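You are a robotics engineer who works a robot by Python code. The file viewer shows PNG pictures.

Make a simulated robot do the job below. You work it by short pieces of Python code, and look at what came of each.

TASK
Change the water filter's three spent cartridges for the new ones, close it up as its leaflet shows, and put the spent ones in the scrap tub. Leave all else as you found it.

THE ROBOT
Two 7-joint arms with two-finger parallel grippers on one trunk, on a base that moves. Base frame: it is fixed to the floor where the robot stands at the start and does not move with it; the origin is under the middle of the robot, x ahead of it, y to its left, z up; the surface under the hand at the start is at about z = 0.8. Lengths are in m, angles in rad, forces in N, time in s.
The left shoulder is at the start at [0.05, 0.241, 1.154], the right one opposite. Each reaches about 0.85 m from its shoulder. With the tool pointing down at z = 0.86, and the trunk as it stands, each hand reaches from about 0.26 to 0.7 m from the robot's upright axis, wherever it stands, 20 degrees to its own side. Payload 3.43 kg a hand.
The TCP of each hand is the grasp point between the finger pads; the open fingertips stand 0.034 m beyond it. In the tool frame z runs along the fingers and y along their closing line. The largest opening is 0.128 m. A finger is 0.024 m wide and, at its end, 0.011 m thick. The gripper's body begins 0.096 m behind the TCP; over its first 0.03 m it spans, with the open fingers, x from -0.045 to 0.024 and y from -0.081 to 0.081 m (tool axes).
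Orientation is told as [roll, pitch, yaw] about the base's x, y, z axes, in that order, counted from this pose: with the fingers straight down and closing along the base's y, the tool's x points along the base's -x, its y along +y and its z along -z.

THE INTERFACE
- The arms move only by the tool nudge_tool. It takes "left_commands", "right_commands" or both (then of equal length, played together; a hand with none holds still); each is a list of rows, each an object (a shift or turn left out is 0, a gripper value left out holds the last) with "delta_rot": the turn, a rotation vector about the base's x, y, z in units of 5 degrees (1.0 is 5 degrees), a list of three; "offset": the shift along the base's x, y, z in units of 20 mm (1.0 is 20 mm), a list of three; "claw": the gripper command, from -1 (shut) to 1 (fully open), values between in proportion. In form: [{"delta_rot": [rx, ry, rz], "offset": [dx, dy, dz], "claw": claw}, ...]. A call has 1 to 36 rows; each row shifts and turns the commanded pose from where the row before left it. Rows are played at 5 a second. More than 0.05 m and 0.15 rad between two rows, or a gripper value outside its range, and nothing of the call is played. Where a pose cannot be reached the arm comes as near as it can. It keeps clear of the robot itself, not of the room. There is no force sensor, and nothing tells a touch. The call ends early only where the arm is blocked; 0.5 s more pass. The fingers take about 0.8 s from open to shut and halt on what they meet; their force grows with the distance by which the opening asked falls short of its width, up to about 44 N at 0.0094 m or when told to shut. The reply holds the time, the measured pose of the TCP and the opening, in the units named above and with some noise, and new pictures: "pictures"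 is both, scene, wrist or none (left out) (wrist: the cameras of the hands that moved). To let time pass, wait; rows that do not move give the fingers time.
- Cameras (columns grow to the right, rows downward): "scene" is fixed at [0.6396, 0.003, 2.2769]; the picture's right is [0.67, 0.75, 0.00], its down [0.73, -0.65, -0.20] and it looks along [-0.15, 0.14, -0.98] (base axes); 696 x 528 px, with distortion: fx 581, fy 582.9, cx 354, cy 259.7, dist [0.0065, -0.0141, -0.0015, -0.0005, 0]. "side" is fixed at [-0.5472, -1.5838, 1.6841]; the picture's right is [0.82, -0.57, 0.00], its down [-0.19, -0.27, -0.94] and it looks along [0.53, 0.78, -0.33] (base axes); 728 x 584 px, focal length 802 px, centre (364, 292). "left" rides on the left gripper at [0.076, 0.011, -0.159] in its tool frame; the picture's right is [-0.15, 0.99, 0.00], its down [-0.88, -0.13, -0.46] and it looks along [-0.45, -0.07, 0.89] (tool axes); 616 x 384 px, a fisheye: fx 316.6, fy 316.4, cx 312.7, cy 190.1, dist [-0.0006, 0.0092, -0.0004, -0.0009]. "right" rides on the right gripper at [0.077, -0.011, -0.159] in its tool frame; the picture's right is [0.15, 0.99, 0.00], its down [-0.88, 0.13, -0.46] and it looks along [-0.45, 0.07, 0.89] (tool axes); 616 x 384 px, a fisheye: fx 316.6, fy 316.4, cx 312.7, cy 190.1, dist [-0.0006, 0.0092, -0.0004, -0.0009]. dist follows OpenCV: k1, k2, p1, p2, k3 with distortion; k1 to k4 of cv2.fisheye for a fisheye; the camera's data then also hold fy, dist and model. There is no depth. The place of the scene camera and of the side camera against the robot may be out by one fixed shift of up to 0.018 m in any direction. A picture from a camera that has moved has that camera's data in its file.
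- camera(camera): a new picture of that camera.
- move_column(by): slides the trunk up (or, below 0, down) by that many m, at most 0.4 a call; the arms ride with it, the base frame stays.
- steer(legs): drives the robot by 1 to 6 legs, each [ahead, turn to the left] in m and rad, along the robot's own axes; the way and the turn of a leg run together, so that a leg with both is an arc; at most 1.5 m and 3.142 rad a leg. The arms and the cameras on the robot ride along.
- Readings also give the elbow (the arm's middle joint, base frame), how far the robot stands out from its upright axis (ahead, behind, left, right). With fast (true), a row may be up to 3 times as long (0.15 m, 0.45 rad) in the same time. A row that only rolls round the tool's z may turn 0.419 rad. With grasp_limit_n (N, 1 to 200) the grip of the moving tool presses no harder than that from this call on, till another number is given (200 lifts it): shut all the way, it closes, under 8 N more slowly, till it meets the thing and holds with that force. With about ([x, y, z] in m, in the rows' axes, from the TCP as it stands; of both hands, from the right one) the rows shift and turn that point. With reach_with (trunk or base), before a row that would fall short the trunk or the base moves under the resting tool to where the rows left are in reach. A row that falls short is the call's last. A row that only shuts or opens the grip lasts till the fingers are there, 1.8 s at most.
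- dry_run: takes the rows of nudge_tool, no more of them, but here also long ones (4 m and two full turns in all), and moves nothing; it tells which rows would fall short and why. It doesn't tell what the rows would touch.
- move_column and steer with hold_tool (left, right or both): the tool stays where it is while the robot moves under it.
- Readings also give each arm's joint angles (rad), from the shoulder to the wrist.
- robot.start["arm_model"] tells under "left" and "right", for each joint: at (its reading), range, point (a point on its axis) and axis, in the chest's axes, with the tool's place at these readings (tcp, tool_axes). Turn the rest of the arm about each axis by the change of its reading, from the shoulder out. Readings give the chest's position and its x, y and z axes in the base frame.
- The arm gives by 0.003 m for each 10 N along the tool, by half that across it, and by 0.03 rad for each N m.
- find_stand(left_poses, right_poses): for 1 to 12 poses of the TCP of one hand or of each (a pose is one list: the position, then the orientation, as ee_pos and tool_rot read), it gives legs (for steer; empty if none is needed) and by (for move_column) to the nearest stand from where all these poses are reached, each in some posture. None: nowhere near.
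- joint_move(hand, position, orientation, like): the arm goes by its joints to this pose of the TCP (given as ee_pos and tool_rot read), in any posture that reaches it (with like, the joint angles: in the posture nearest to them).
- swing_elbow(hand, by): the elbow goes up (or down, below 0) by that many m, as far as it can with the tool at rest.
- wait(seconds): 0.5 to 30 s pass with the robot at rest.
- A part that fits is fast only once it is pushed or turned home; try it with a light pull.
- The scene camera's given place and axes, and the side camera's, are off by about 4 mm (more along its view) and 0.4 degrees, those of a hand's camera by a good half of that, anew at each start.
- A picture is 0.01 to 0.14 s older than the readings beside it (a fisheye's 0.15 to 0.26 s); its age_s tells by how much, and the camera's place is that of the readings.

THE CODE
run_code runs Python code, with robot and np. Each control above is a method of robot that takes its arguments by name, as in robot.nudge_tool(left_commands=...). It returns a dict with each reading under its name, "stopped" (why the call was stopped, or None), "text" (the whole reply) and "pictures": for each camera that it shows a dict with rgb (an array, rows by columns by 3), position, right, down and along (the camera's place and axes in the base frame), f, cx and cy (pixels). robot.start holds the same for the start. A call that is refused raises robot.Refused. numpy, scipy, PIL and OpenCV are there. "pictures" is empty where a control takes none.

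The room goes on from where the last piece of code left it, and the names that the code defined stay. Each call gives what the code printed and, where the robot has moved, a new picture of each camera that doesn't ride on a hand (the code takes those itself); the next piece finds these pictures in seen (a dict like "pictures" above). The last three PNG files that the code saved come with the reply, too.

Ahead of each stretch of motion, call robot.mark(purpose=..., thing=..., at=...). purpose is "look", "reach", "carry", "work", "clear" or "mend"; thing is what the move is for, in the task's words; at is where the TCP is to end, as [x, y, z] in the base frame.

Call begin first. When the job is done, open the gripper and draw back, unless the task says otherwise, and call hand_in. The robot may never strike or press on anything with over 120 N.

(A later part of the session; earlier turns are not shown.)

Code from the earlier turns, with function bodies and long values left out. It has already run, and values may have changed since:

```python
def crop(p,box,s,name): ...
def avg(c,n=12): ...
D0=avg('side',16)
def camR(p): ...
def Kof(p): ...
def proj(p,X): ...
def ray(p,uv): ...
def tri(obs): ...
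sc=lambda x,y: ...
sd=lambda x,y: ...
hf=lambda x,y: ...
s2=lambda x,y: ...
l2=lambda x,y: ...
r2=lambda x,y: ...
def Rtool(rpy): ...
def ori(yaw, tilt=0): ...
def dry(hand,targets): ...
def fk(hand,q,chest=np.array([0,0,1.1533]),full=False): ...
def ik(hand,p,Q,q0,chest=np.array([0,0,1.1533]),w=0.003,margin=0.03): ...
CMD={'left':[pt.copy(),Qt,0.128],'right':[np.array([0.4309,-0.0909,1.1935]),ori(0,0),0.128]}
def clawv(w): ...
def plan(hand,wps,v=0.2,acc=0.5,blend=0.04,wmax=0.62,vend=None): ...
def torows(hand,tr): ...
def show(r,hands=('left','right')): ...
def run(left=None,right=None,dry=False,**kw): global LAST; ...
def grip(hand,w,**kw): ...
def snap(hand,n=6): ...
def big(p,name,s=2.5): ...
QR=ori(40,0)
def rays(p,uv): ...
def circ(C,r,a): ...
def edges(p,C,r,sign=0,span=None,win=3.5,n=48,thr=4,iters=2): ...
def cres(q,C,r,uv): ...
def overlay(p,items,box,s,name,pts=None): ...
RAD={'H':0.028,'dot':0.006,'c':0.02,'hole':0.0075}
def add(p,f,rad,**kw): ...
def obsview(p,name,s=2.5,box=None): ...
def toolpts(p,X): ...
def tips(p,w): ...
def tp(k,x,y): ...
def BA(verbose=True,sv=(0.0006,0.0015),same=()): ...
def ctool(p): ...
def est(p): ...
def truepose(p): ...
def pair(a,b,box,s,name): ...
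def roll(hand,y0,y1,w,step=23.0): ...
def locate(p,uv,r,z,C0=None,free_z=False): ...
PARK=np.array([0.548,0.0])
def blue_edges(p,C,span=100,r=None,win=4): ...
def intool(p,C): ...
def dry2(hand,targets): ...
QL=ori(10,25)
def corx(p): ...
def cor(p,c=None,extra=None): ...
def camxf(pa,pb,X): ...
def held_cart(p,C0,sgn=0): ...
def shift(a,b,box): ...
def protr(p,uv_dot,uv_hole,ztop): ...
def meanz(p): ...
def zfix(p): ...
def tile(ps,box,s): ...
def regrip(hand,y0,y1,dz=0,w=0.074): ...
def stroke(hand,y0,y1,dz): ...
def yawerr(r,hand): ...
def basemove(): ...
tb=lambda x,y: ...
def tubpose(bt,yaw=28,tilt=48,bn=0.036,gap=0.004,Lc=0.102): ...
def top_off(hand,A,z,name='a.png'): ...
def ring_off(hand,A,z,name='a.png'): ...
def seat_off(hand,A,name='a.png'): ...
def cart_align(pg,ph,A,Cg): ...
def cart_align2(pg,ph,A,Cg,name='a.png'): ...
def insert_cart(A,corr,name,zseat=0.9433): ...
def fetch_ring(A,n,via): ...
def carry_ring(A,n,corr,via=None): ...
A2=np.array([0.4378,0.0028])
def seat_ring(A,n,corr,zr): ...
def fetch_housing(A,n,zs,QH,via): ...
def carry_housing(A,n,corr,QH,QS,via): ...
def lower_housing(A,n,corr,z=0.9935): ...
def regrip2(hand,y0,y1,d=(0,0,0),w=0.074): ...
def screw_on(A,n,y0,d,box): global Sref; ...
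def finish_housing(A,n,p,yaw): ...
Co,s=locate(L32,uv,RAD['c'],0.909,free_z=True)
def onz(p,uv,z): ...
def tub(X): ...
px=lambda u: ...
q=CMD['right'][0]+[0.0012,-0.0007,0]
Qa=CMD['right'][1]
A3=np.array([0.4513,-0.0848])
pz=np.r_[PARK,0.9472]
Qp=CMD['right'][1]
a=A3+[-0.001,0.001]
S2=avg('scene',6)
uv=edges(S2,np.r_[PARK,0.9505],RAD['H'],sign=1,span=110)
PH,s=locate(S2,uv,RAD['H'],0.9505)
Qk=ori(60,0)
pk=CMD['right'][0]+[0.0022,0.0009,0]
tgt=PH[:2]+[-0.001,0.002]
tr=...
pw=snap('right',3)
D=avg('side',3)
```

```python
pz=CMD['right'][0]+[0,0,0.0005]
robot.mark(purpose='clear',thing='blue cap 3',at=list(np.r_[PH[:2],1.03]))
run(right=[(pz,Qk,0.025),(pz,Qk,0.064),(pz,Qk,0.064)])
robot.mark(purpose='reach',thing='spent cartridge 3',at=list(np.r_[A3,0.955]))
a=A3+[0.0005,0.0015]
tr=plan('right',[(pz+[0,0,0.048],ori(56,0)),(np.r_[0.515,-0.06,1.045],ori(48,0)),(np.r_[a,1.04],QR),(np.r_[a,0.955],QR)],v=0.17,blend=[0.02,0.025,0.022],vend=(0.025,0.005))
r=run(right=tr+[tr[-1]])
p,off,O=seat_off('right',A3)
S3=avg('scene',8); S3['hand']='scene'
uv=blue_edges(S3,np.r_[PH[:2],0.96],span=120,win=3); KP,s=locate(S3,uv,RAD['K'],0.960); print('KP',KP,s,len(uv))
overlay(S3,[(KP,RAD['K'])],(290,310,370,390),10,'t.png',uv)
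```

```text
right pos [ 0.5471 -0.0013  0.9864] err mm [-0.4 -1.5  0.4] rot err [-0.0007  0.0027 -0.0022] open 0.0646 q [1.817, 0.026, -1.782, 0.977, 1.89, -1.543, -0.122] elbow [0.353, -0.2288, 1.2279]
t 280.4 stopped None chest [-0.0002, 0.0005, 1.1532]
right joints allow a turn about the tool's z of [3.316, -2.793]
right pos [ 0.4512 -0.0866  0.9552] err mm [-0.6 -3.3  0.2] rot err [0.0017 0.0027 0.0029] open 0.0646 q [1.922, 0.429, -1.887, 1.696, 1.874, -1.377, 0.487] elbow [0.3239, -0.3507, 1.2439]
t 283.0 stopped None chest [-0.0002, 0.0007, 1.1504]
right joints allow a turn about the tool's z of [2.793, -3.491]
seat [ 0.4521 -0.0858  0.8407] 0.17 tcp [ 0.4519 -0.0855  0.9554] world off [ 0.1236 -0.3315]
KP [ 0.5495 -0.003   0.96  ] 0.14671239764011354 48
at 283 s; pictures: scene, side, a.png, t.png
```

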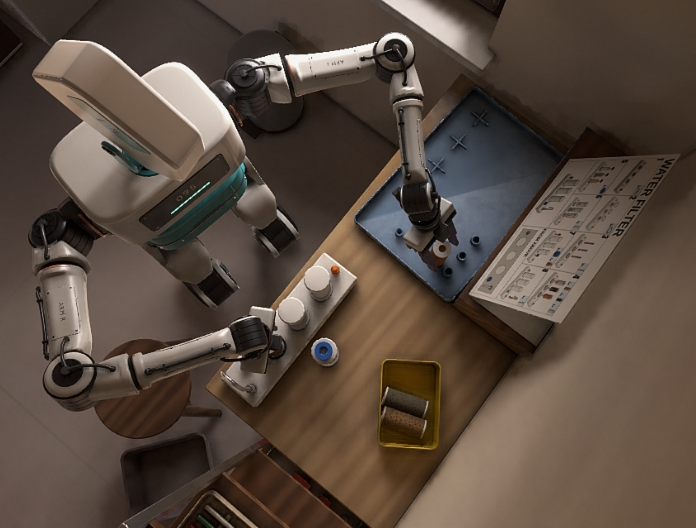

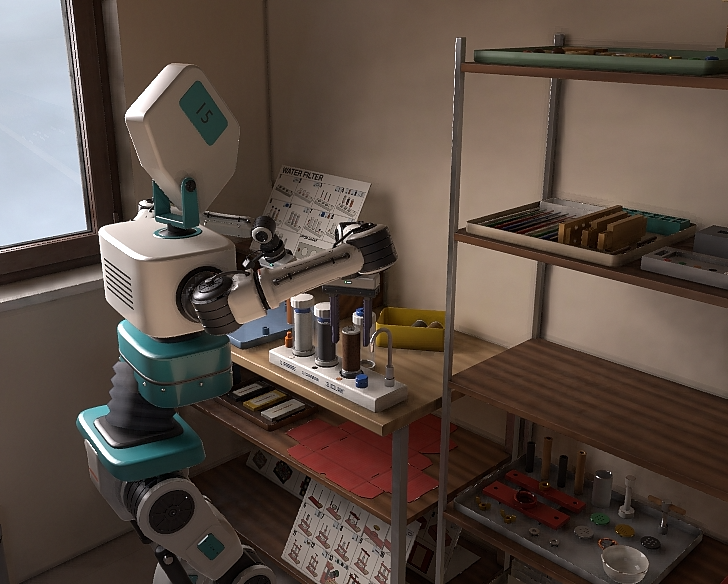

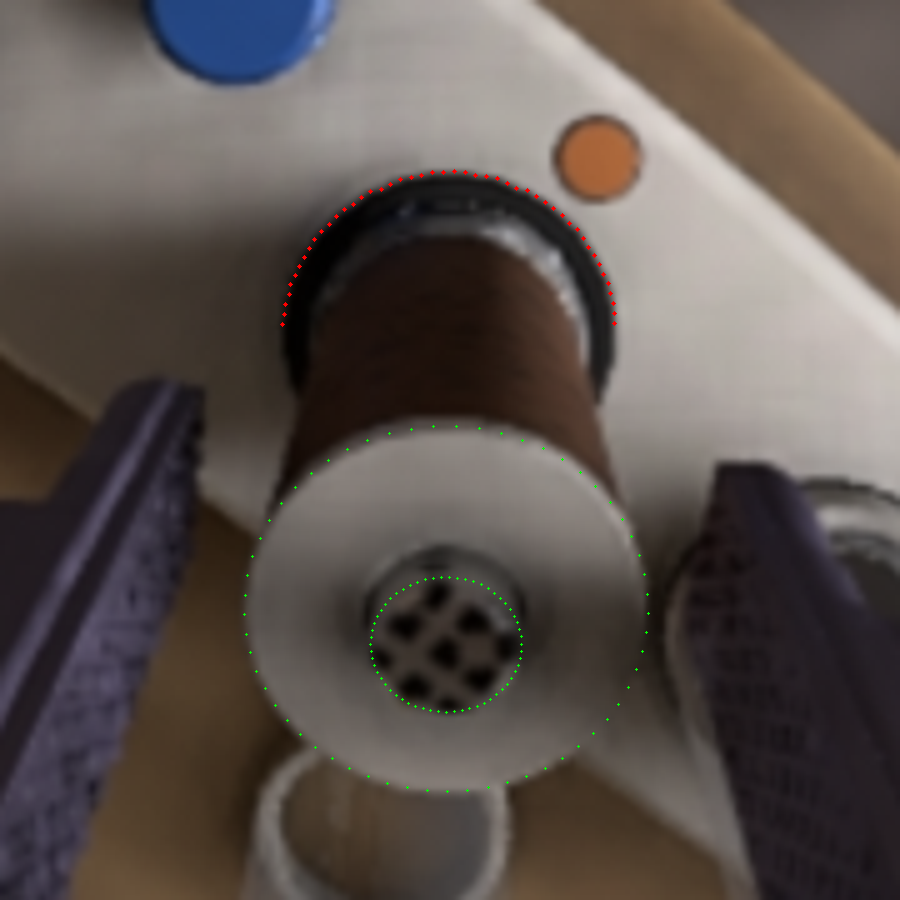

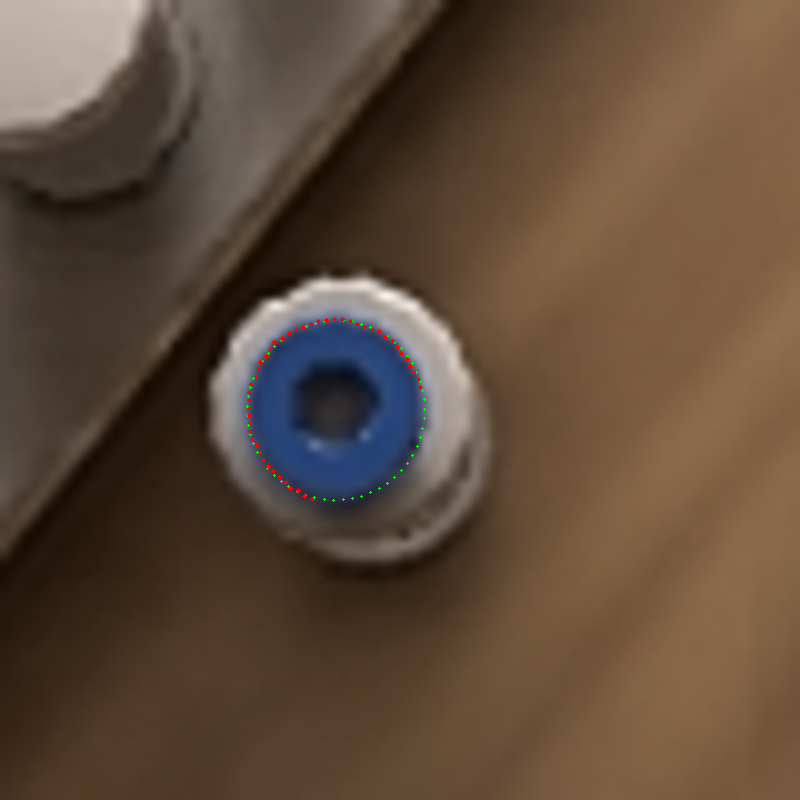

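```python
A3=np.array([0.4519,-0.0853])
pr=CMD['right'][0].copy(); g=CMD['left'][0]+[0.001,0.0002,0]
robot.mark(purpose='reach',thing='spent cartridge 3 and new orange cartridge',at=list(np.r_[A3,0.955]))
run(right=[(pr,QR,0.056),(pr,QR,0.03)],left=[(g,QL,0.060),(g,QL,0.03)])
pg=zfix(snap('left'))
print(Co)
uv=edges(pg,Co,RAD['c'],sign=0,span=80,win=4); Cg,s=locate(pg,uv,RAD['c'],Co[2]); print('Cg',Cg,s,len(uv),'tcp',truepose(pg)[0])
overlay(pg,[(Cg,RAD['c']),(Cg,RAD['hole'])],(220,80,400,260),5,'a.png',uv)
print(QL.as_euler('zyx',degrees=True))
```

```text
left pos [0.5523 0.3706 0.8944] err mm [-0.5  0.9 -0.6] rot err [0.0005 0.0025 0.0019] open 0.0421 q [1.573, 1.122, -1.705, 1.752, 1.208, -1.154, 0.902] elbow [0.2016, 0.5117, 1.148]
right pos [ 0.4514 -0.0868  0.9552] err mm [-0.4 -3.5  0.2] rot err [0.0023 0.0019 0.0029] open 0.0432 q [1.922, 0.429, -1.887, 1.696, 1.873, -1.375, 0.487] elbow [0.3239, -0.3507, 1.2439]
t 284.0 stopped None chest [-0.0002, 0.0006, 1.1504]
left joints allow a turn about the tool's z of [3.84, -2.094]
right joints allow a turn about the tool's z of [2.793, -3.491]
[0.5522 0.3687 0.9095]
Cg [0.5539 0.3705 0.9095] 0.27196662740133765 44 tcp [0.5518 0.3701 0.8949]
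[ 11.0097 -24.5948   4.6293]
at 284 s; pictures: scene, side, a.png
```

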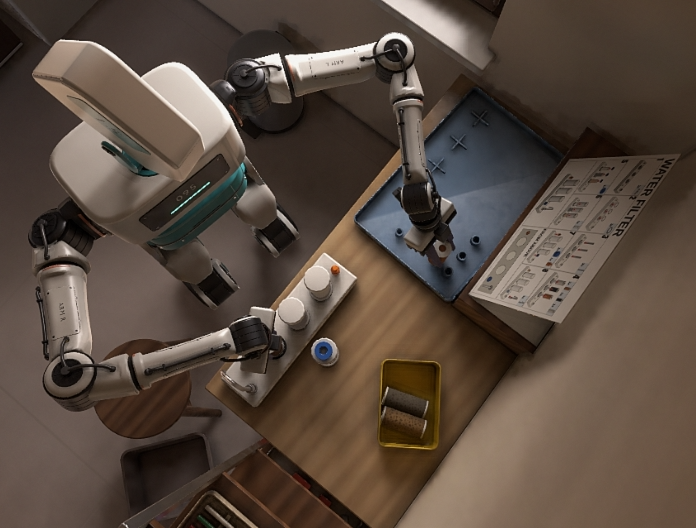

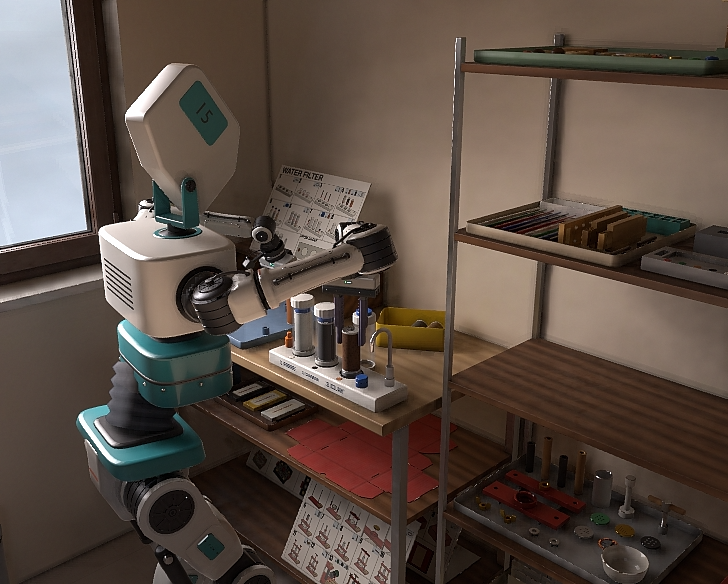

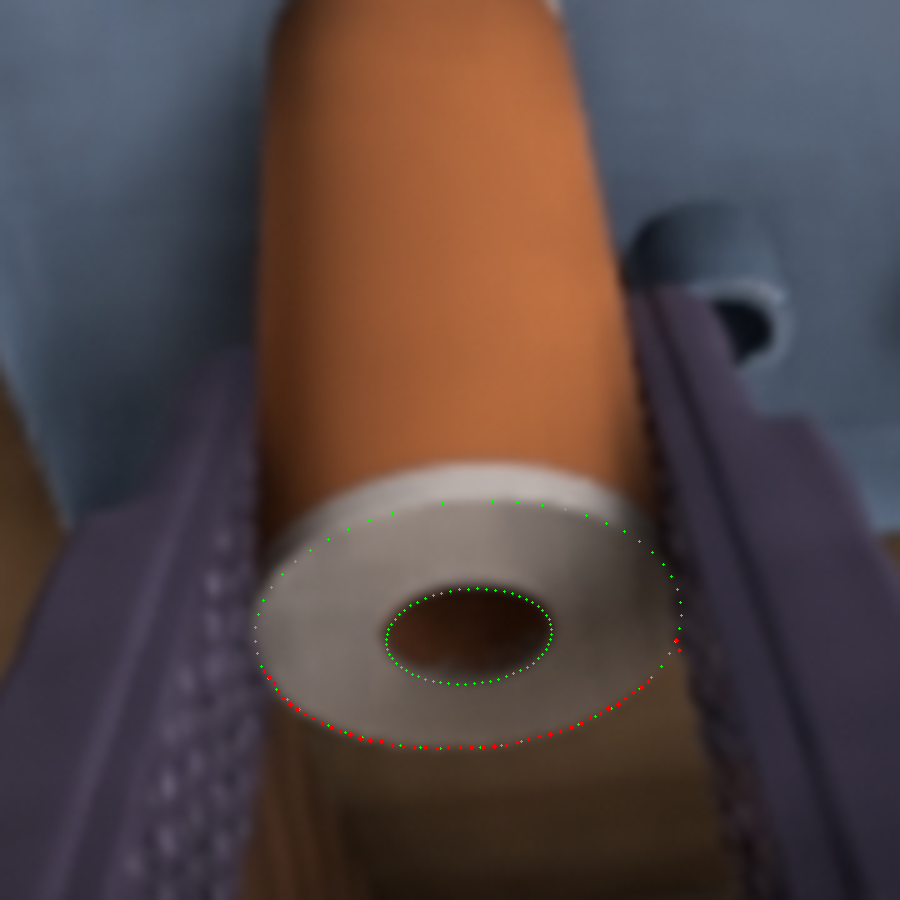

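```python
WAIT3=np.array([0.39,-0.345,1.12])
trR=plan('right',[(np.r_[pr[:2],1.085],QR),(np.r_[pr[:2]+[-0.004,-0.012],1.138],ori(38,0)),(WAIT3,ori(25,0))],v=0.17,acc=0.35,blend=[0.008,0.035])
hv=A3-(Cg[:2]-g[:2])
trL=plan('left',[(g+[0,0,0.06],),([0.505,0.20,1.122],),(np.r_[hv,1.122],),(np.r_[hv,1.069],)],v=0.18,acc=0.35,blend=[0.03,0.06,0.03],vend=(0.012,0.003))
print(hv,len(trR),len(trL))
for i in range(len(trL)):
    a=trL[i][0]; b=trR[min(i,len(trR)-1)][0]; print(a.round(3),b.round(3),round(a[1]-b[1],3))
d=run(left=trL+[trL[-1]],right=trR,dry=True)
```

```text
[ 0.4508 -0.0861] 16 22
[0.553 0.37  0.902] [ 0.452 -0.083  0.962] 0.453
[0.553 0.37  0.923] [ 0.452 -0.083  0.982] 0.453
[0.551 0.364 0.954] [ 0.452 -0.083  1.013] 0.447
[0.545 0.344 0.981] [ 0.452 -0.083  1.045] 0.427
[0.538 0.319 1.005] [ 0.452 -0.083  1.078] 0.402
[0.531 0.294 1.03 ] [ 0.45  -0.089  1.11 ] 0.383
[0.524 0.269 1.054] [ 0.446 -0.103  1.132] 0.372
[0.517 0.244 1.078] [ 0.44  -0.131  1.135] 0.375
[0.511 0.218 1.1  ] [ 0.432 -0.162  1.133] 0.38
[0.504 0.189 1.114] [ 0.425 -0.194  1.131] 0.383
[0.497 0.157 1.121] [ 0.418 -0.226  1.129] 0.383
[0.49  0.122 1.122] [ 0.41  -0.257  1.126] 0.38
[0.484 0.088 1.122] [ 0.403 -0.289  1.124] 0.376
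[0.477 0.053 1.122] [ 0.396 -0.319  1.122] 0.372
[0.47  0.018 1.122] [ 0.392 -0.338  1.12 ] 0.356
[ 0.464 -0.017  1.122] [ 0.39  -0.345  1.12 ] 0.328
[ 0.457 -0.052  1.122] [ 0.39  -0.345  1.12 ] 0.293
[ 0.452 -0.079  1.114] [ 0.39  -0.345  1.12 ] 0.266
[ 0.451 -0.086  1.091] [ 0.39  -0.345  1.12 ] 0.259
[ 0.451 -0.086  1.075] [ 0.39  -0.345  1.12 ] 0.259
[ 0.451 -0.086  1.071] [ 0.39  -0.345  1.12 ] 0.259
[ 0.451 -0.086  1.069] [ 0.39  -0.345  1.12 ] 0.259
DRY 23 every row is in reach
at 284 s; pictures: scene, side
```

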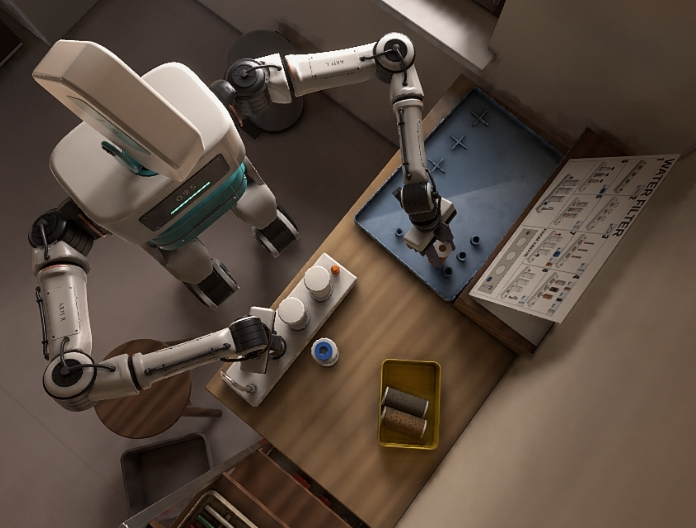

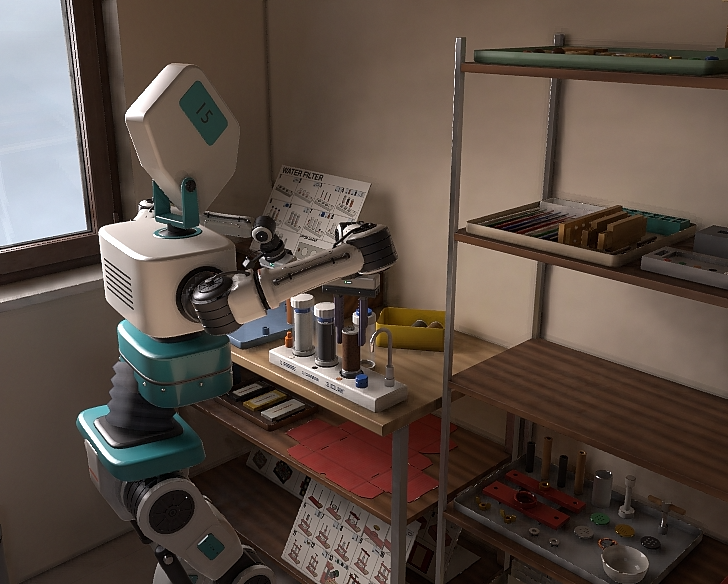

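```python
trL=plan('left',[(g+[0,0,0.07],),([0.505,0.20,1.122],),(np.r_[hv,1.122],),(np.r_[hv,1.069],)],v=0.18,acc=0.35,blend=[0.03,0.06,0.03],vend=(0.012,0.003))
robot.mark(purpose='carry',thing='new orange cartridge (left), spent cartridge 3 (right)',at=list(np.r_[hv,1.069]))
r=run(left=trL+[trL[-1]],right=trR)
ph=zfix(snap('left'))
B0,B,O=cart_align2(pg,ph,A3,Cg)
print('seat-bottom mm',(O-B)[:2]*1000,(O-B0)[:2]*1000)
D=avg('side',3); crop(D,(260,220,420,400),5,'t.png'); big(ph,'b.png',2)
```

```text
left pos [ 0.4506 -0.0863  1.0672] err mm [-0.2 -0.2 -1.8] rot err [ 0.001  -0.0005  0.0019] open 0.0421 q [1.969, -0.082, -1.56, 1.48, 1.538, -1.656, 1.723] elbow [0.3329, 0.1972, 1.2705]
right pos [ 0.3897 -0.3454  1.1214] err mm [-0.3 -0.4  1.4] rot err [0.0072 0.0034 0.0027] open 0.0297 q [2.288, 1.131, -1.789, 1.796, 1.977, -1.92, 0.265] elbow [0.1668, -0.5161, 1.2454]
t 289.1 stopped None chest [0.0007, -0.0008, 1.1511]
left joints allow a turn about the tool's z of [4.712, -1.222]
right joints allow a turn about the tool's z of [2.793, -3.316]
top [ 0.4522 -0.0866  1.0825] bottom pred [ 0.4523 -0.0864  0.9775] seen [ 0.4508 -0.0865  0.9775] 0.09 tcp [ 0.4501 -0.0869  1.0679]
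seat [ 0.4541 -0.0865  0.8407] 0.3
seat-bottom mm [ 3.2464 -0.0406] [ 1.78   -0.0957]
at 289 s; pictures: scene, side, a.png, t.png, b.png
```

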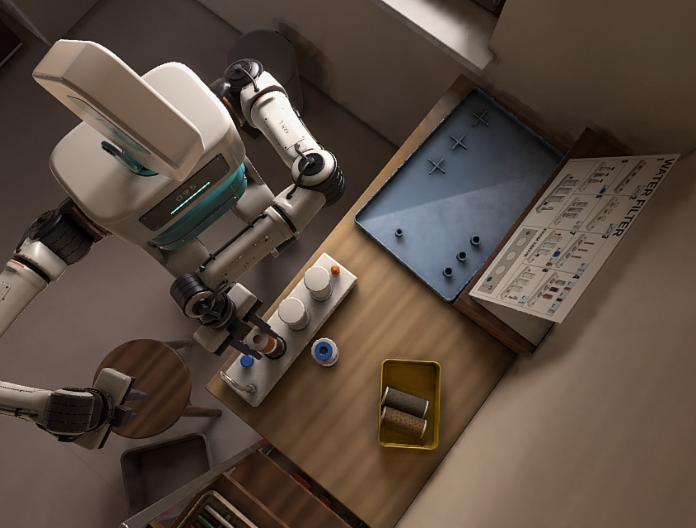

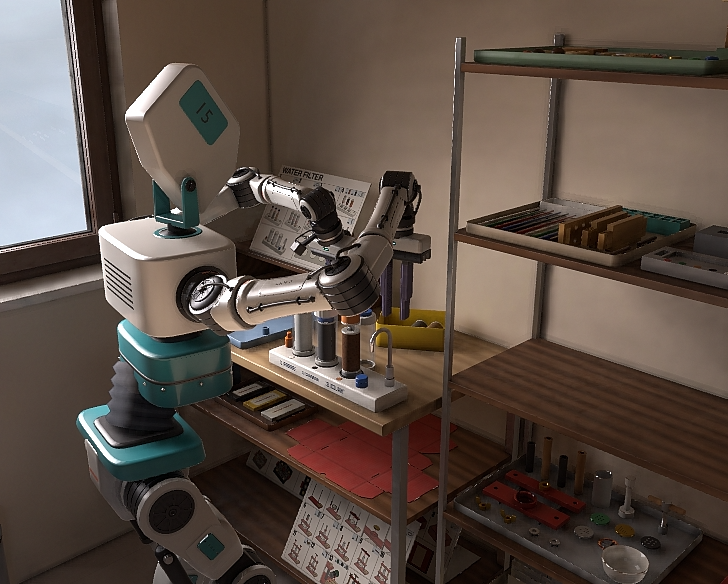

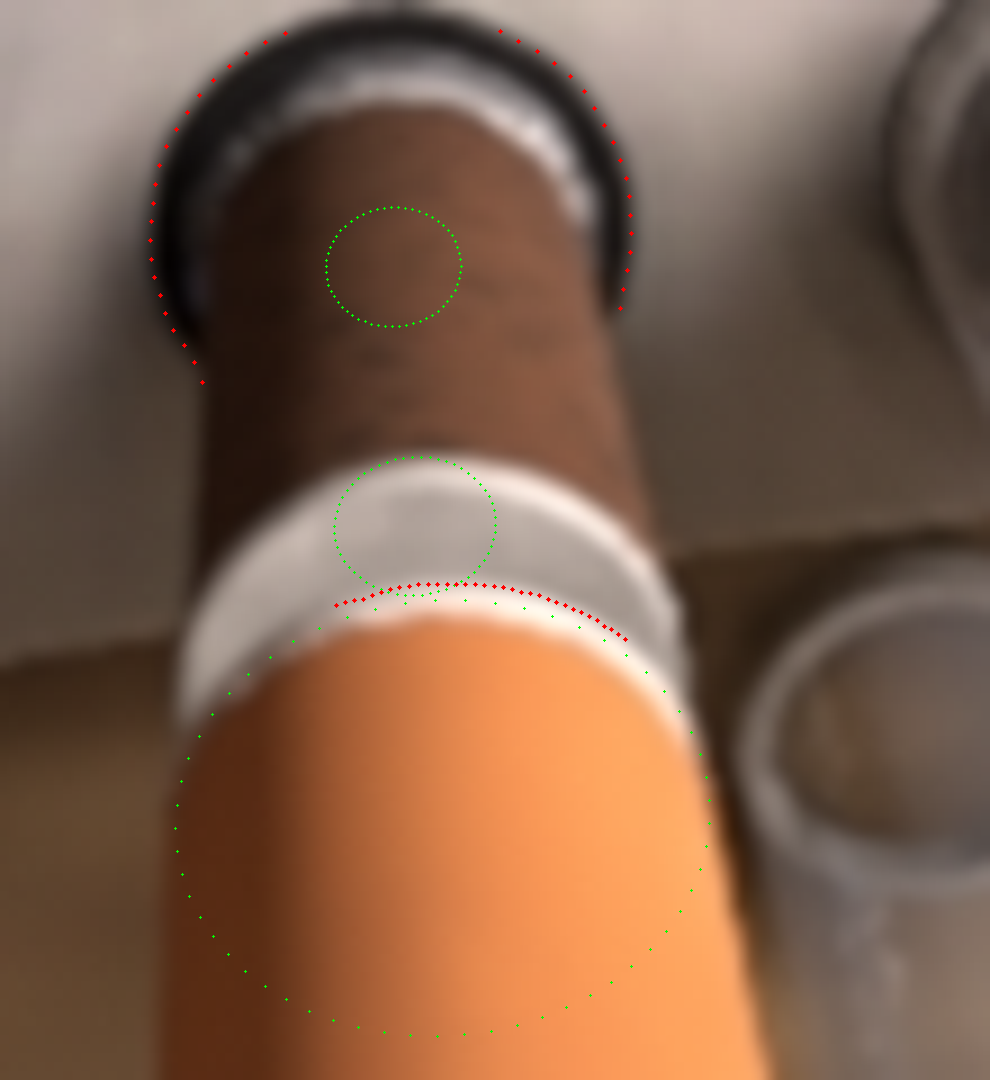

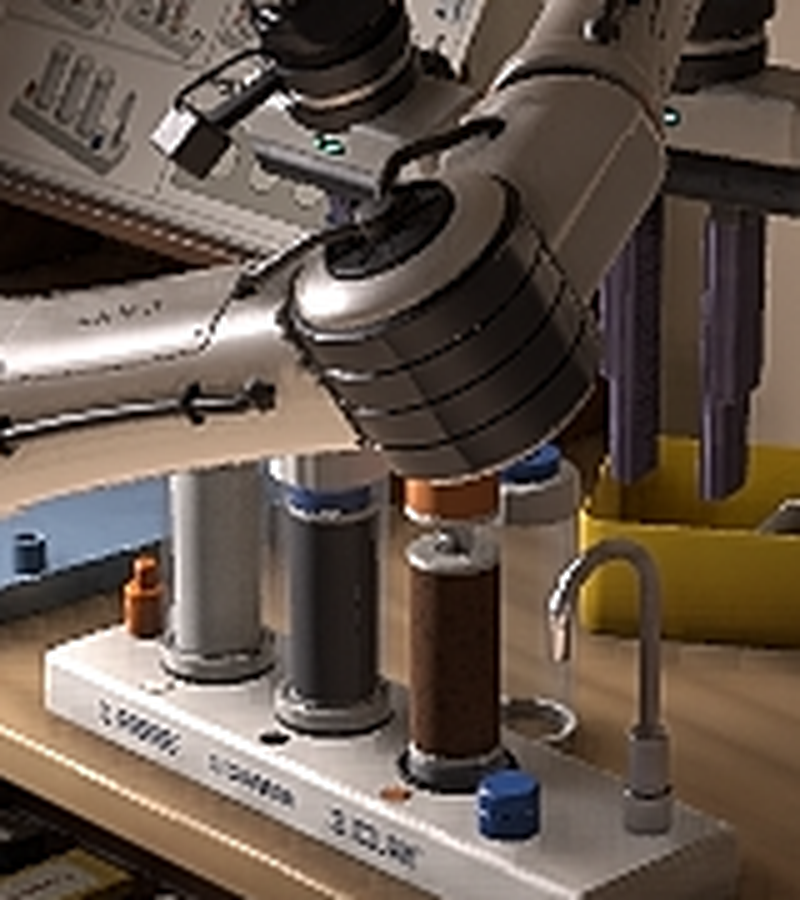

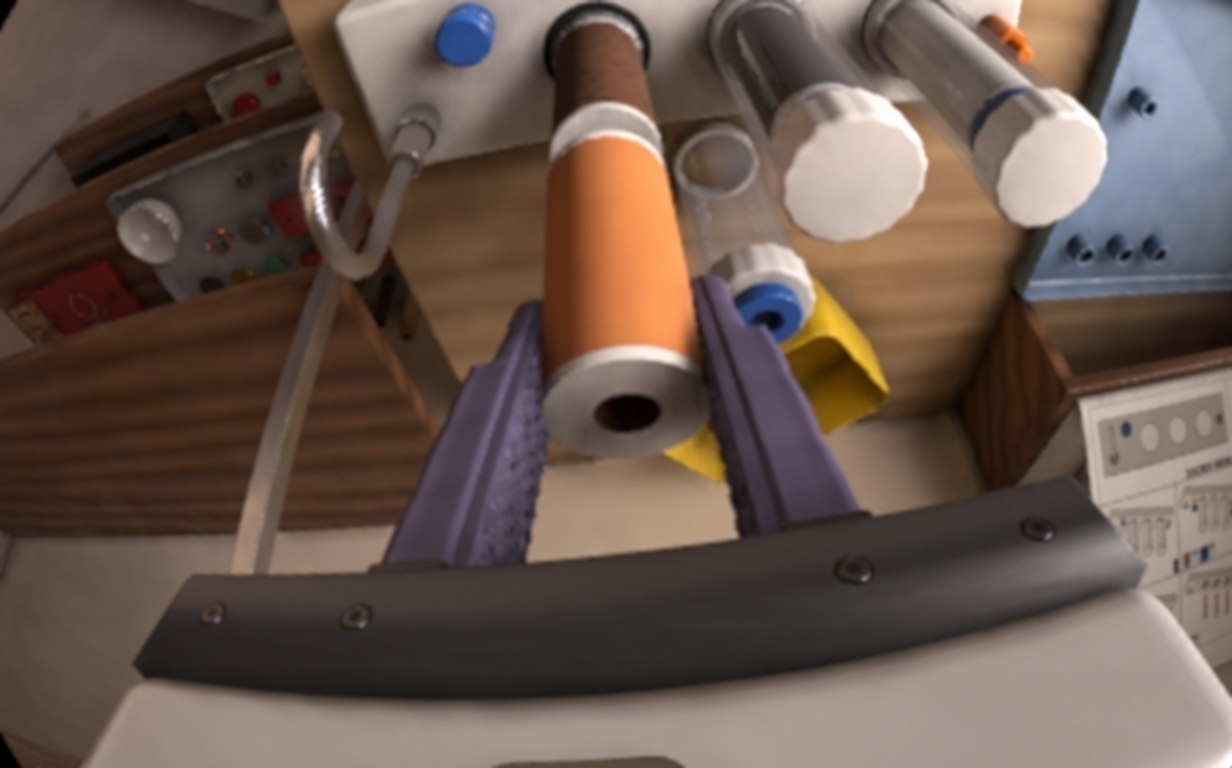

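```python
Sn=avg('scene',8); Sn['hand']='scene'
print('inlet end',shift(S3,Sn,(325,255,355,290)),'spout end',shift(S3,Sn,(225,380,270,410)),'ring',shift(S3,Sn,(308,335,342,368)))
pair(S3,Sn,(200,240,370,420),4.5,'a.png')
Dn=avg('side',8)
pair(D0,Dn,(260,280,420,420),5,'b.png')
pR=snap('right',3); big(pR,'t.png',2)
print(r['text'])
```

```text
inlet end [-0.0985 -0.0117] spout end [-0.0149  0.1023] ring [ 0.0699 -0.0186]
time_s: 289.1
left_ee_pos: [0.4506, -0.0863, 1.0672]
left_tool_rot: [0.001, -0.437, 0.176]
left_opening: 0.0421
left_joint angles: [1.969, -0.082, -1.56, 1.48, 1.538, -1.656, 1.723]
left_elbow: [0.3329, 0.1972, 1.2705]
right_ee_pos: [0.3897, -0.3454, 1.1214]
right_tool_rot: [0.008, 0.0, 0.439]
right_opening: 0.0297
right_joint angles: [2.288, 1.131, -1.789, 1.796, 1.977, -1.92, 0.265]
right_elbow: [0.1668, -0.5161, 1.2454]
left joints allow a turn about the tool's z of: [4.712, -1.222]
right joints allow a turn about the tool's z of: [2.793, -3.316]
trunk travel left (down, up): [-0.323, 0.078]
robot x, y, heading: [-0.0018, -0.0019, 0.002]
stands out: [0.48, 0.28, 0.296, 0.579]
chest position: [0.0007, -0.0008, 1.1511]
chest axes: [[1.0, 0.0, -0.0002], [0.0, 1.0, 0.0], [0.0002, 0.0, 1.0]]
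at 289 s; pictures: a.png, b.png, t.png
```

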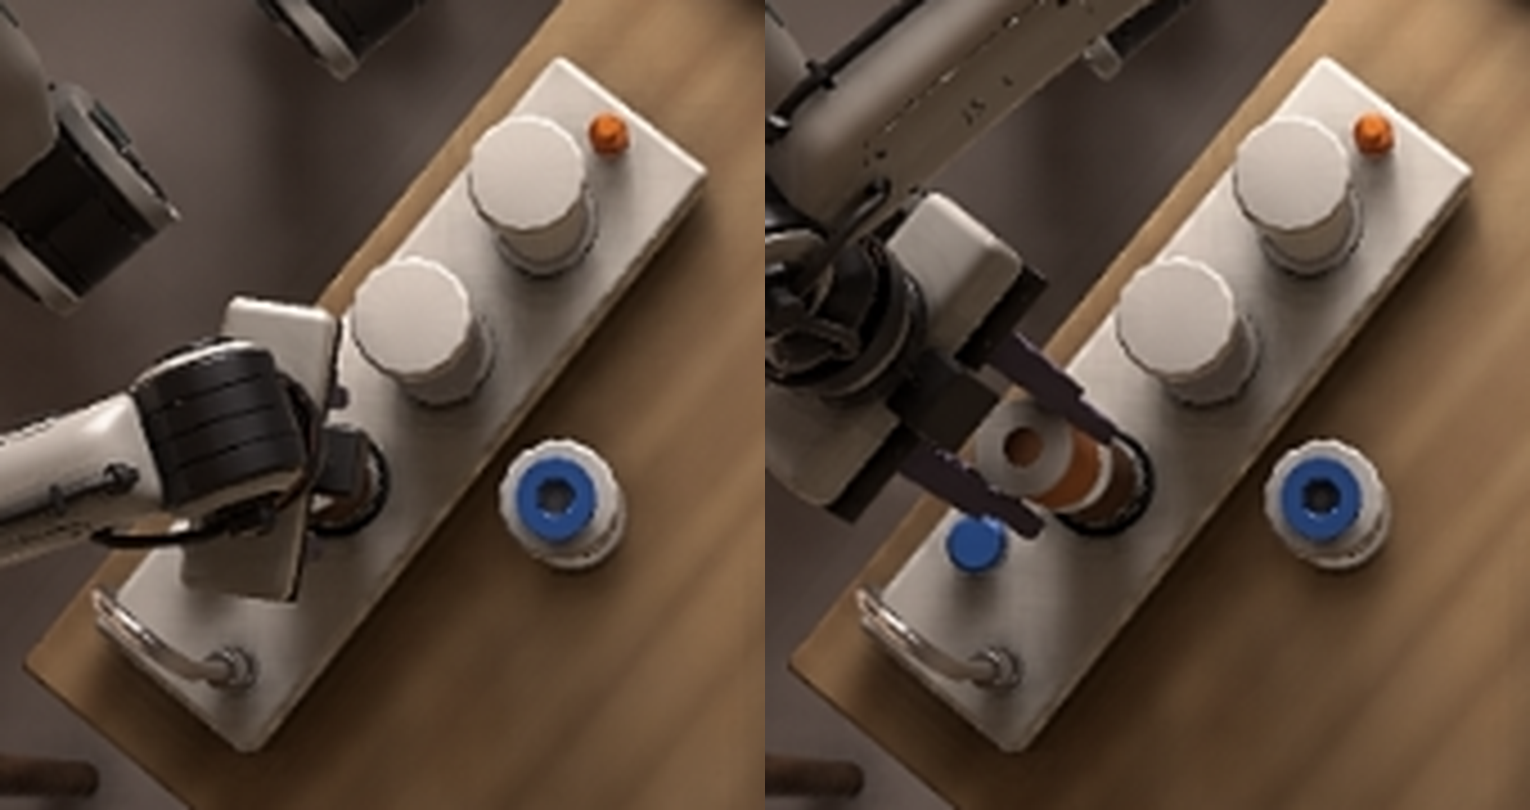

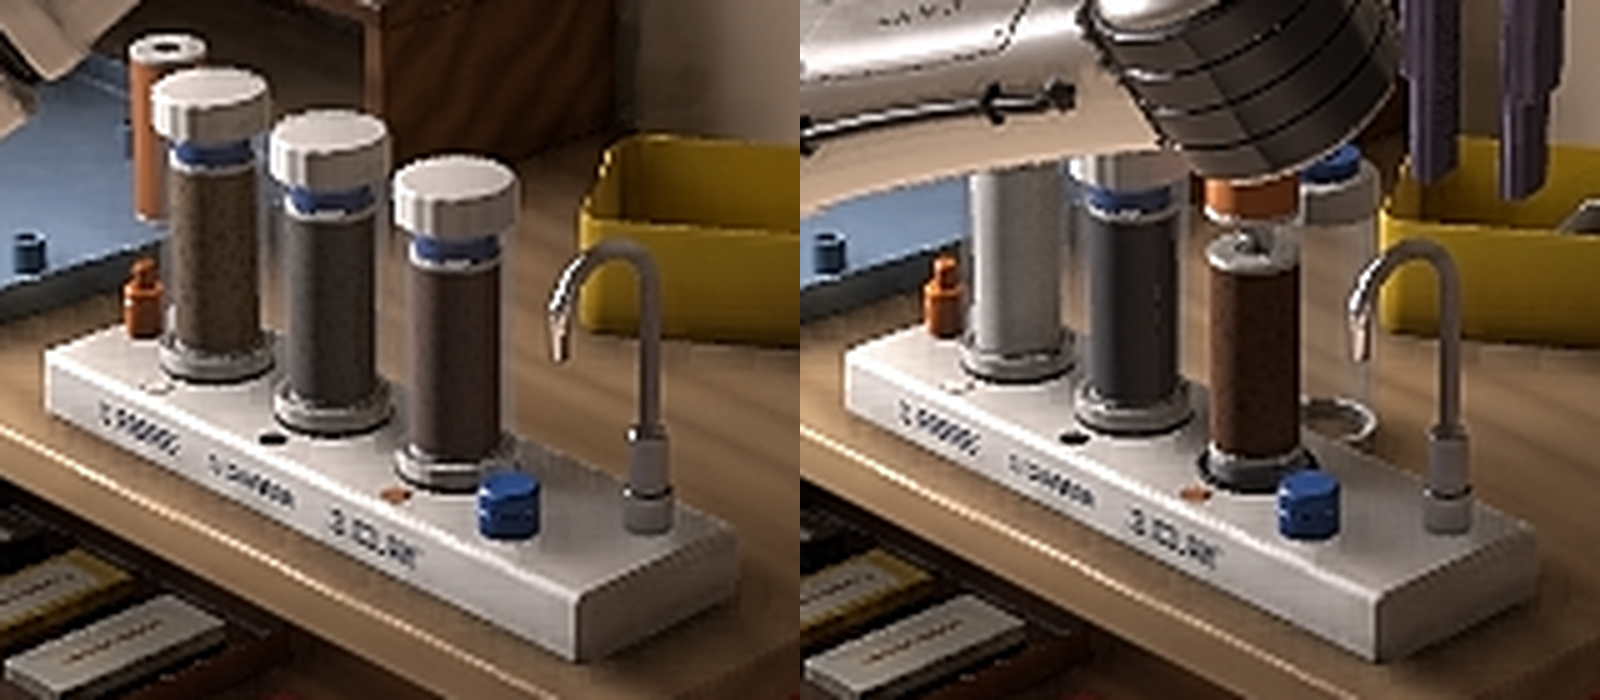

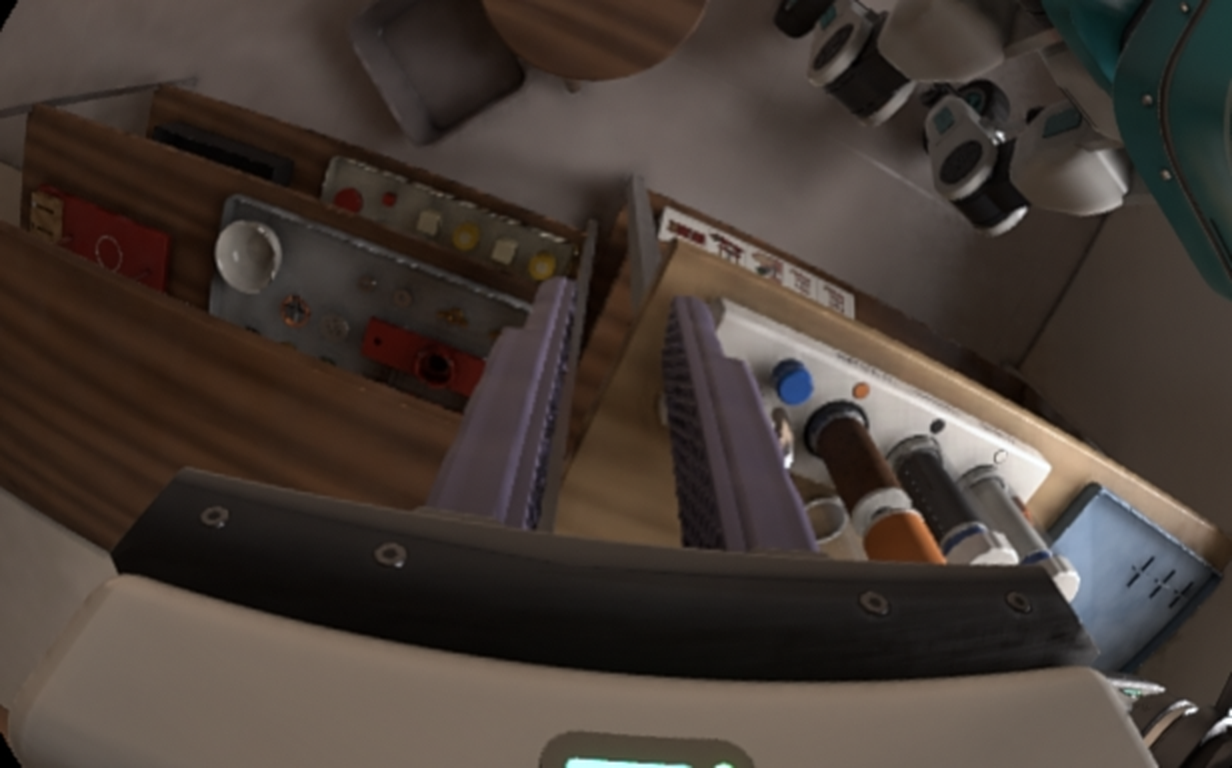

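```python
pOld=p
q=CMD['left'][0].copy(); WL=np.array([0.495,0.185,1.122])
trL=plan('left',[(q+[0,0.004,0.053],),(WL,)],v=0.18,acc=0.45,blend=0.03)
a=pr[:2]+[0,0]
trR=plan('right',[(np.r_[a+[-0.008,-0.03],1.09],ori(37,0),0.064),(np.r_[a,1.03],QR),(np.r_[a,0.949],QR)],v=0.17,acc=0.35,blend=[0.04,0.02],vend=(0.025,0.005))
trR=[tuple(CMD['right'])]*3+trR+[trR[-1]]
for i in range(len(trR)):
    x=trL[min(i,len(trL)-1)][0]; y=trR[i][0]; print(x.round(3),y.round(3),round(x[1]-y[1],3))
robot.mark(purpose='mend',thing='spent cartridge 3',at=list(np.r_[A3,0.949]))
r=run(left=trL,right=trR)
p,off,O=seat_off('right',A3)
pair(pOld,p,(250,70,370,230),6,'b.png')
```

```text
[ 0.451 -0.085  1.078] [ 0.39  -0.345  1.12 ] 0.26
[ 0.451 -0.082  1.104] [ 0.39  -0.345  1.12 ] 0.263
[ 0.454 -0.062  1.121] [ 0.39  -0.345  1.12 ] 0.283
[ 0.46  -0.028  1.122] [ 0.392 -0.338  1.119] 0.31
[0.466 0.008 1.122] [ 0.396 -0.319  1.117] 0.326
[0.471 0.043 1.122] [ 0.403 -0.289  1.113] 0.331
[0.477 0.078 1.122] [ 0.41  -0.257  1.109] 0.335
[0.483 0.113 1.122] [ 0.418 -0.225  1.104] 0.339
[0.489 0.149 1.122] [ 0.425 -0.193  1.1  ] 0.342
[0.493 0.176 1.122] [ 0.433 -0.162  1.096] 0.337
[0.495 0.185 1.122] [ 0.44  -0.131  1.091] 0.316
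[0.495 0.185 1.122] [ 0.445 -0.108  1.074] 0.293
[0.495 0.185 1.122] [ 0.45  -0.092  1.047] 0.277
[0.495 0.185 1.122] [ 0.452 -0.084  1.016] 0.269
[0.495 0.185 1.122] [ 0.452 -0.083  0.984] 0.268
[0.495 0.185 1.122] [ 0.452 -0.083  0.962] 0.268
[0.495 0.185 1.122] [ 0.452 -0.083  0.953] 0.268
[0.495 0.185 1.122] [ 0.452 -0.083  0.949] 0.268
[0.495 0.185 1.122] [ 0.452 -0.083  0.949] 0.268
left pos [0.494  0.1865 1.1219] err mm [-1.   1.5 -0.1] rot err [0.0016 0.0016 0.0043] open 0.0421 q [1.99, 0.717, -1.484, 1.848, 1.553, -1.719, 1.288] elbow [0.2734, 0.4275, 1.253]
right pos [ 0.4541 -0.0837  0.9499] err mm [ 2.3 -0.4  0.9] rot err [0.0022 0.0005 0.0039] open 0.0638 q [1.901, 0.426, -1.885, 1.698, 1.852, -1.367, 0.494] elbow [0.3248, -0.3549, 1.2426]
t 293.4 stopped None chest [0.0004, -0.0003, 1.1516]
left joints allow a turn about the tool's z of [4.189, -1.571]
right joints allow a turn about the tool's z of [2.793, -3.491]
seat [ 0.4543 -0.0858  0.8407] 0.15 tcp [ 0.4538 -0.0841  0.9498] world off [ 0.564  -1.7719]
at 293 s; pictures: scene, side, a.png, b.png
```

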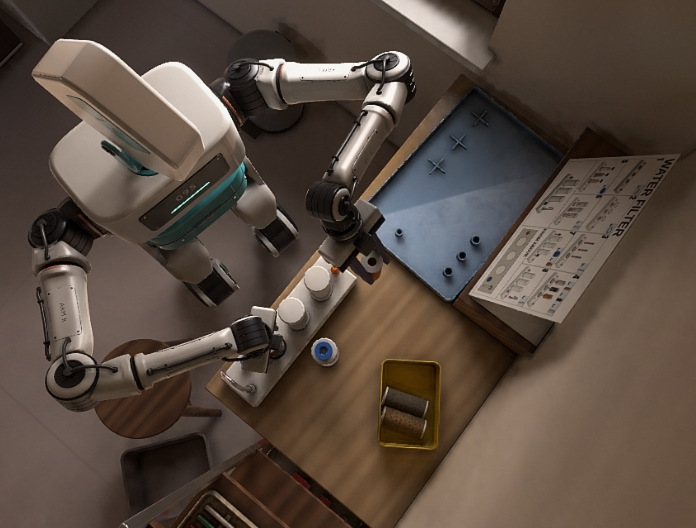

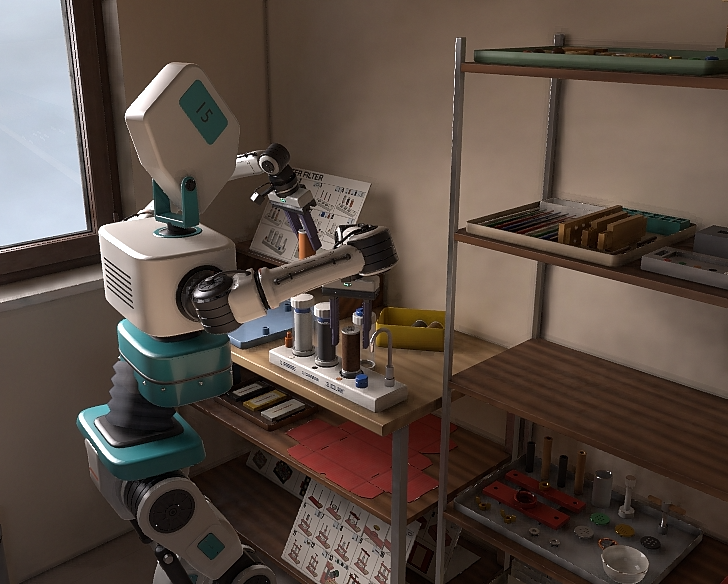

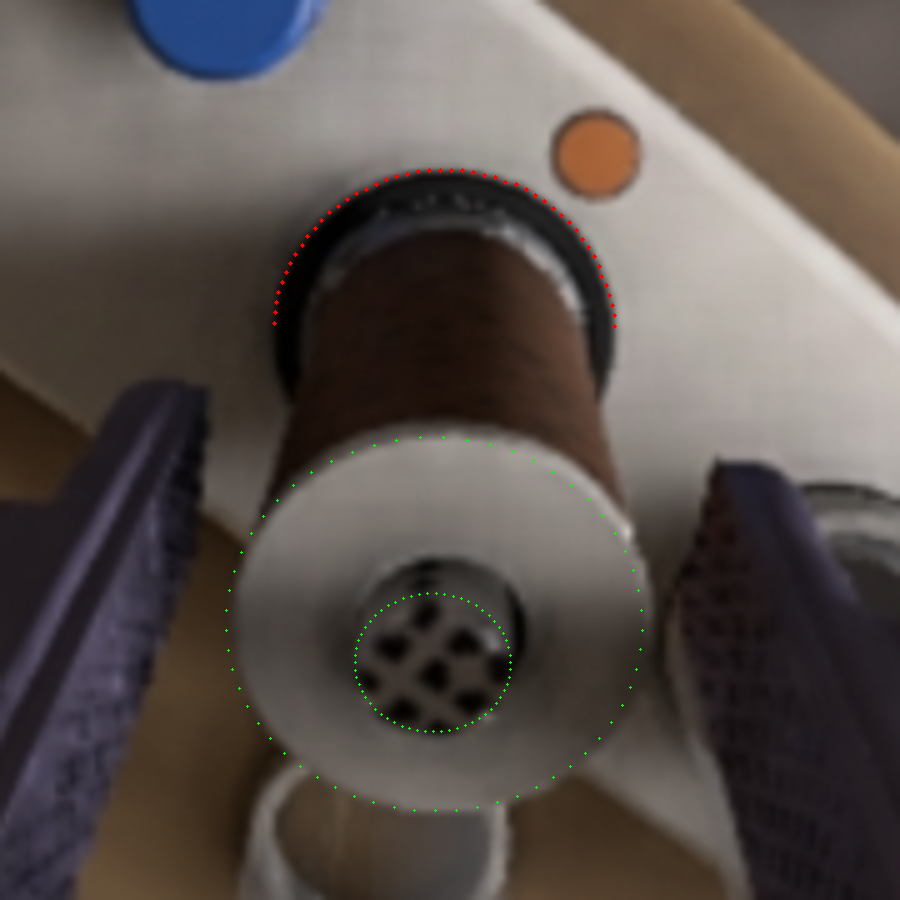

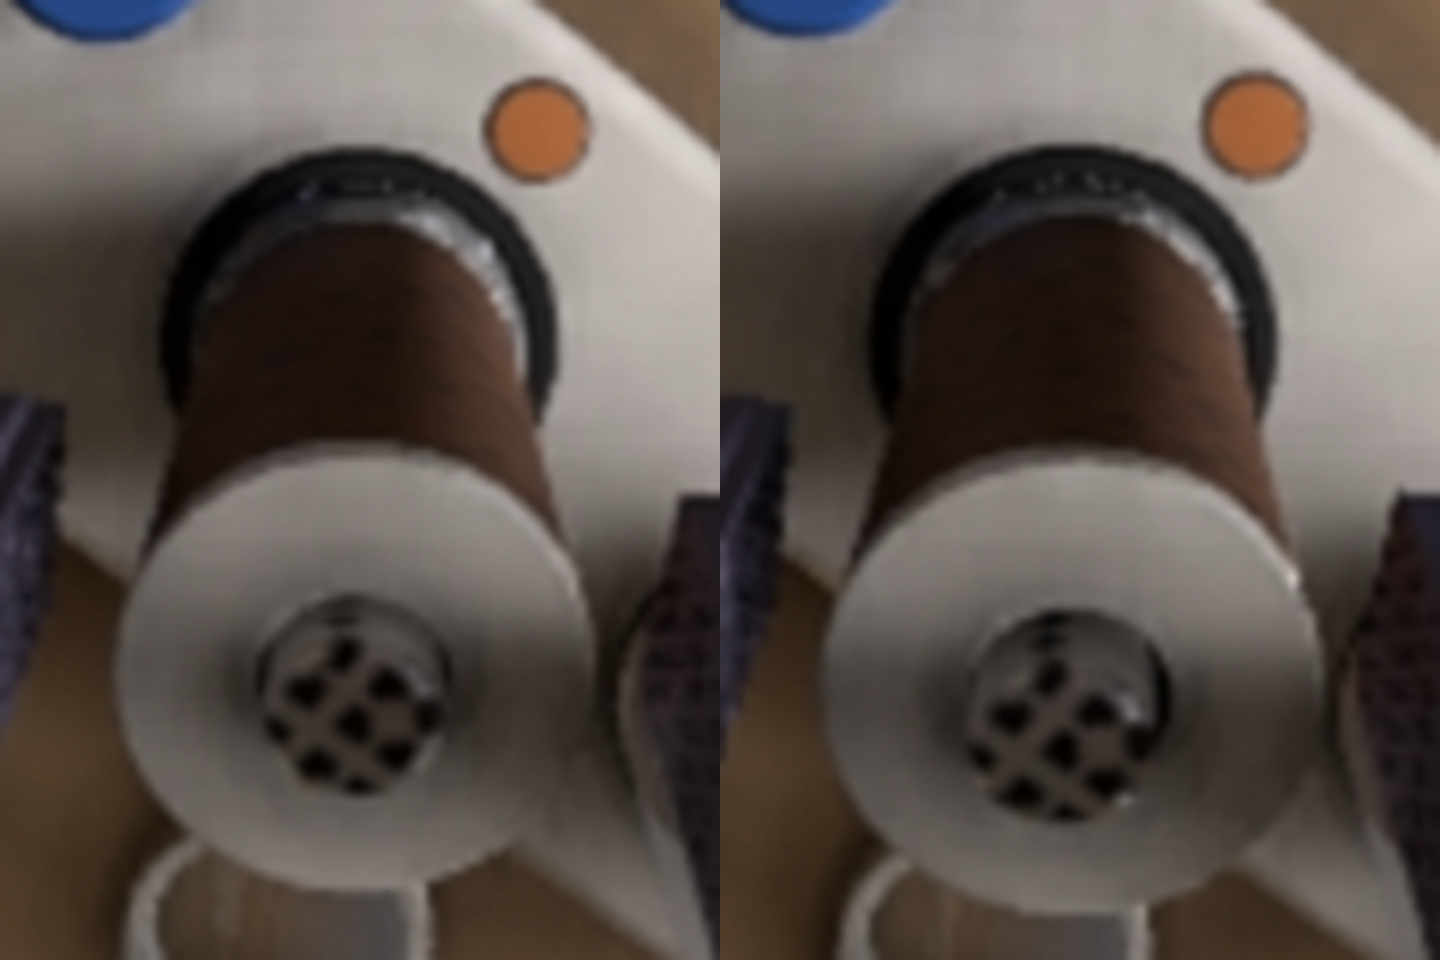

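```python
pr=CMD['right'][0]+[0.0002,-0.0013,0]
run(right=[(pr,QR,0.056),(pr,QR,0.025)])
p1=snap('right',4)
robot.mark(purpose='mend',thing='spent cartridge 3',at=list(np.r_[A3,0.98]))
tr=plan('right',[(pr+[0,0,0.03],)],v=0.05,acc=0.15)
r=run(right=tr+[tr[-1]])
p2=snap('right',4); pair(p1,p2,(250,70,370,230),6,'b.png')
D=avg('side',3); crop(D,(260,260,420,420),6,'t.png')
print('base',shift(Sn,avg('scene',3),(225,380,270,410)))
```

```text
right pos [ 0.4517 -0.086   0.949 ] err mm [-0.3 -1.4  0. ] rot err [ 0.0022  0.0005 -0.0031] open 0.0433 q [1.901, 0.433, -1.885, 1.702, 1.852, -1.367, 0.499] elbow [0.3271, -0.3539, 1.2398]
t 294.1 stopped None chest [0.0004, -0.0002, 1.1516]
right joints allow a turn about the tool's z of [2.793, -3.491]
right pos [ 0.4522 -0.0852  0.9777] err mm [ 0.2 -0.6 -1.3] rot err [ 0.0035 -0.001  -0.0031] open 0.0433 q [1.939, 0.442, -1.845, 1.691, 1.89, -1.422, 0.485] elbow [0.3215, -0.356, 1.2506]
t 295.4 stopped None chest [0.0008, -0.0, 1.1516]
right joints allow a turn about the tool's z of [2.967, -3.491]
base [ 0.0255 -0.0498]
at 295 s; pictures: scene, side, b.png, t.png
```

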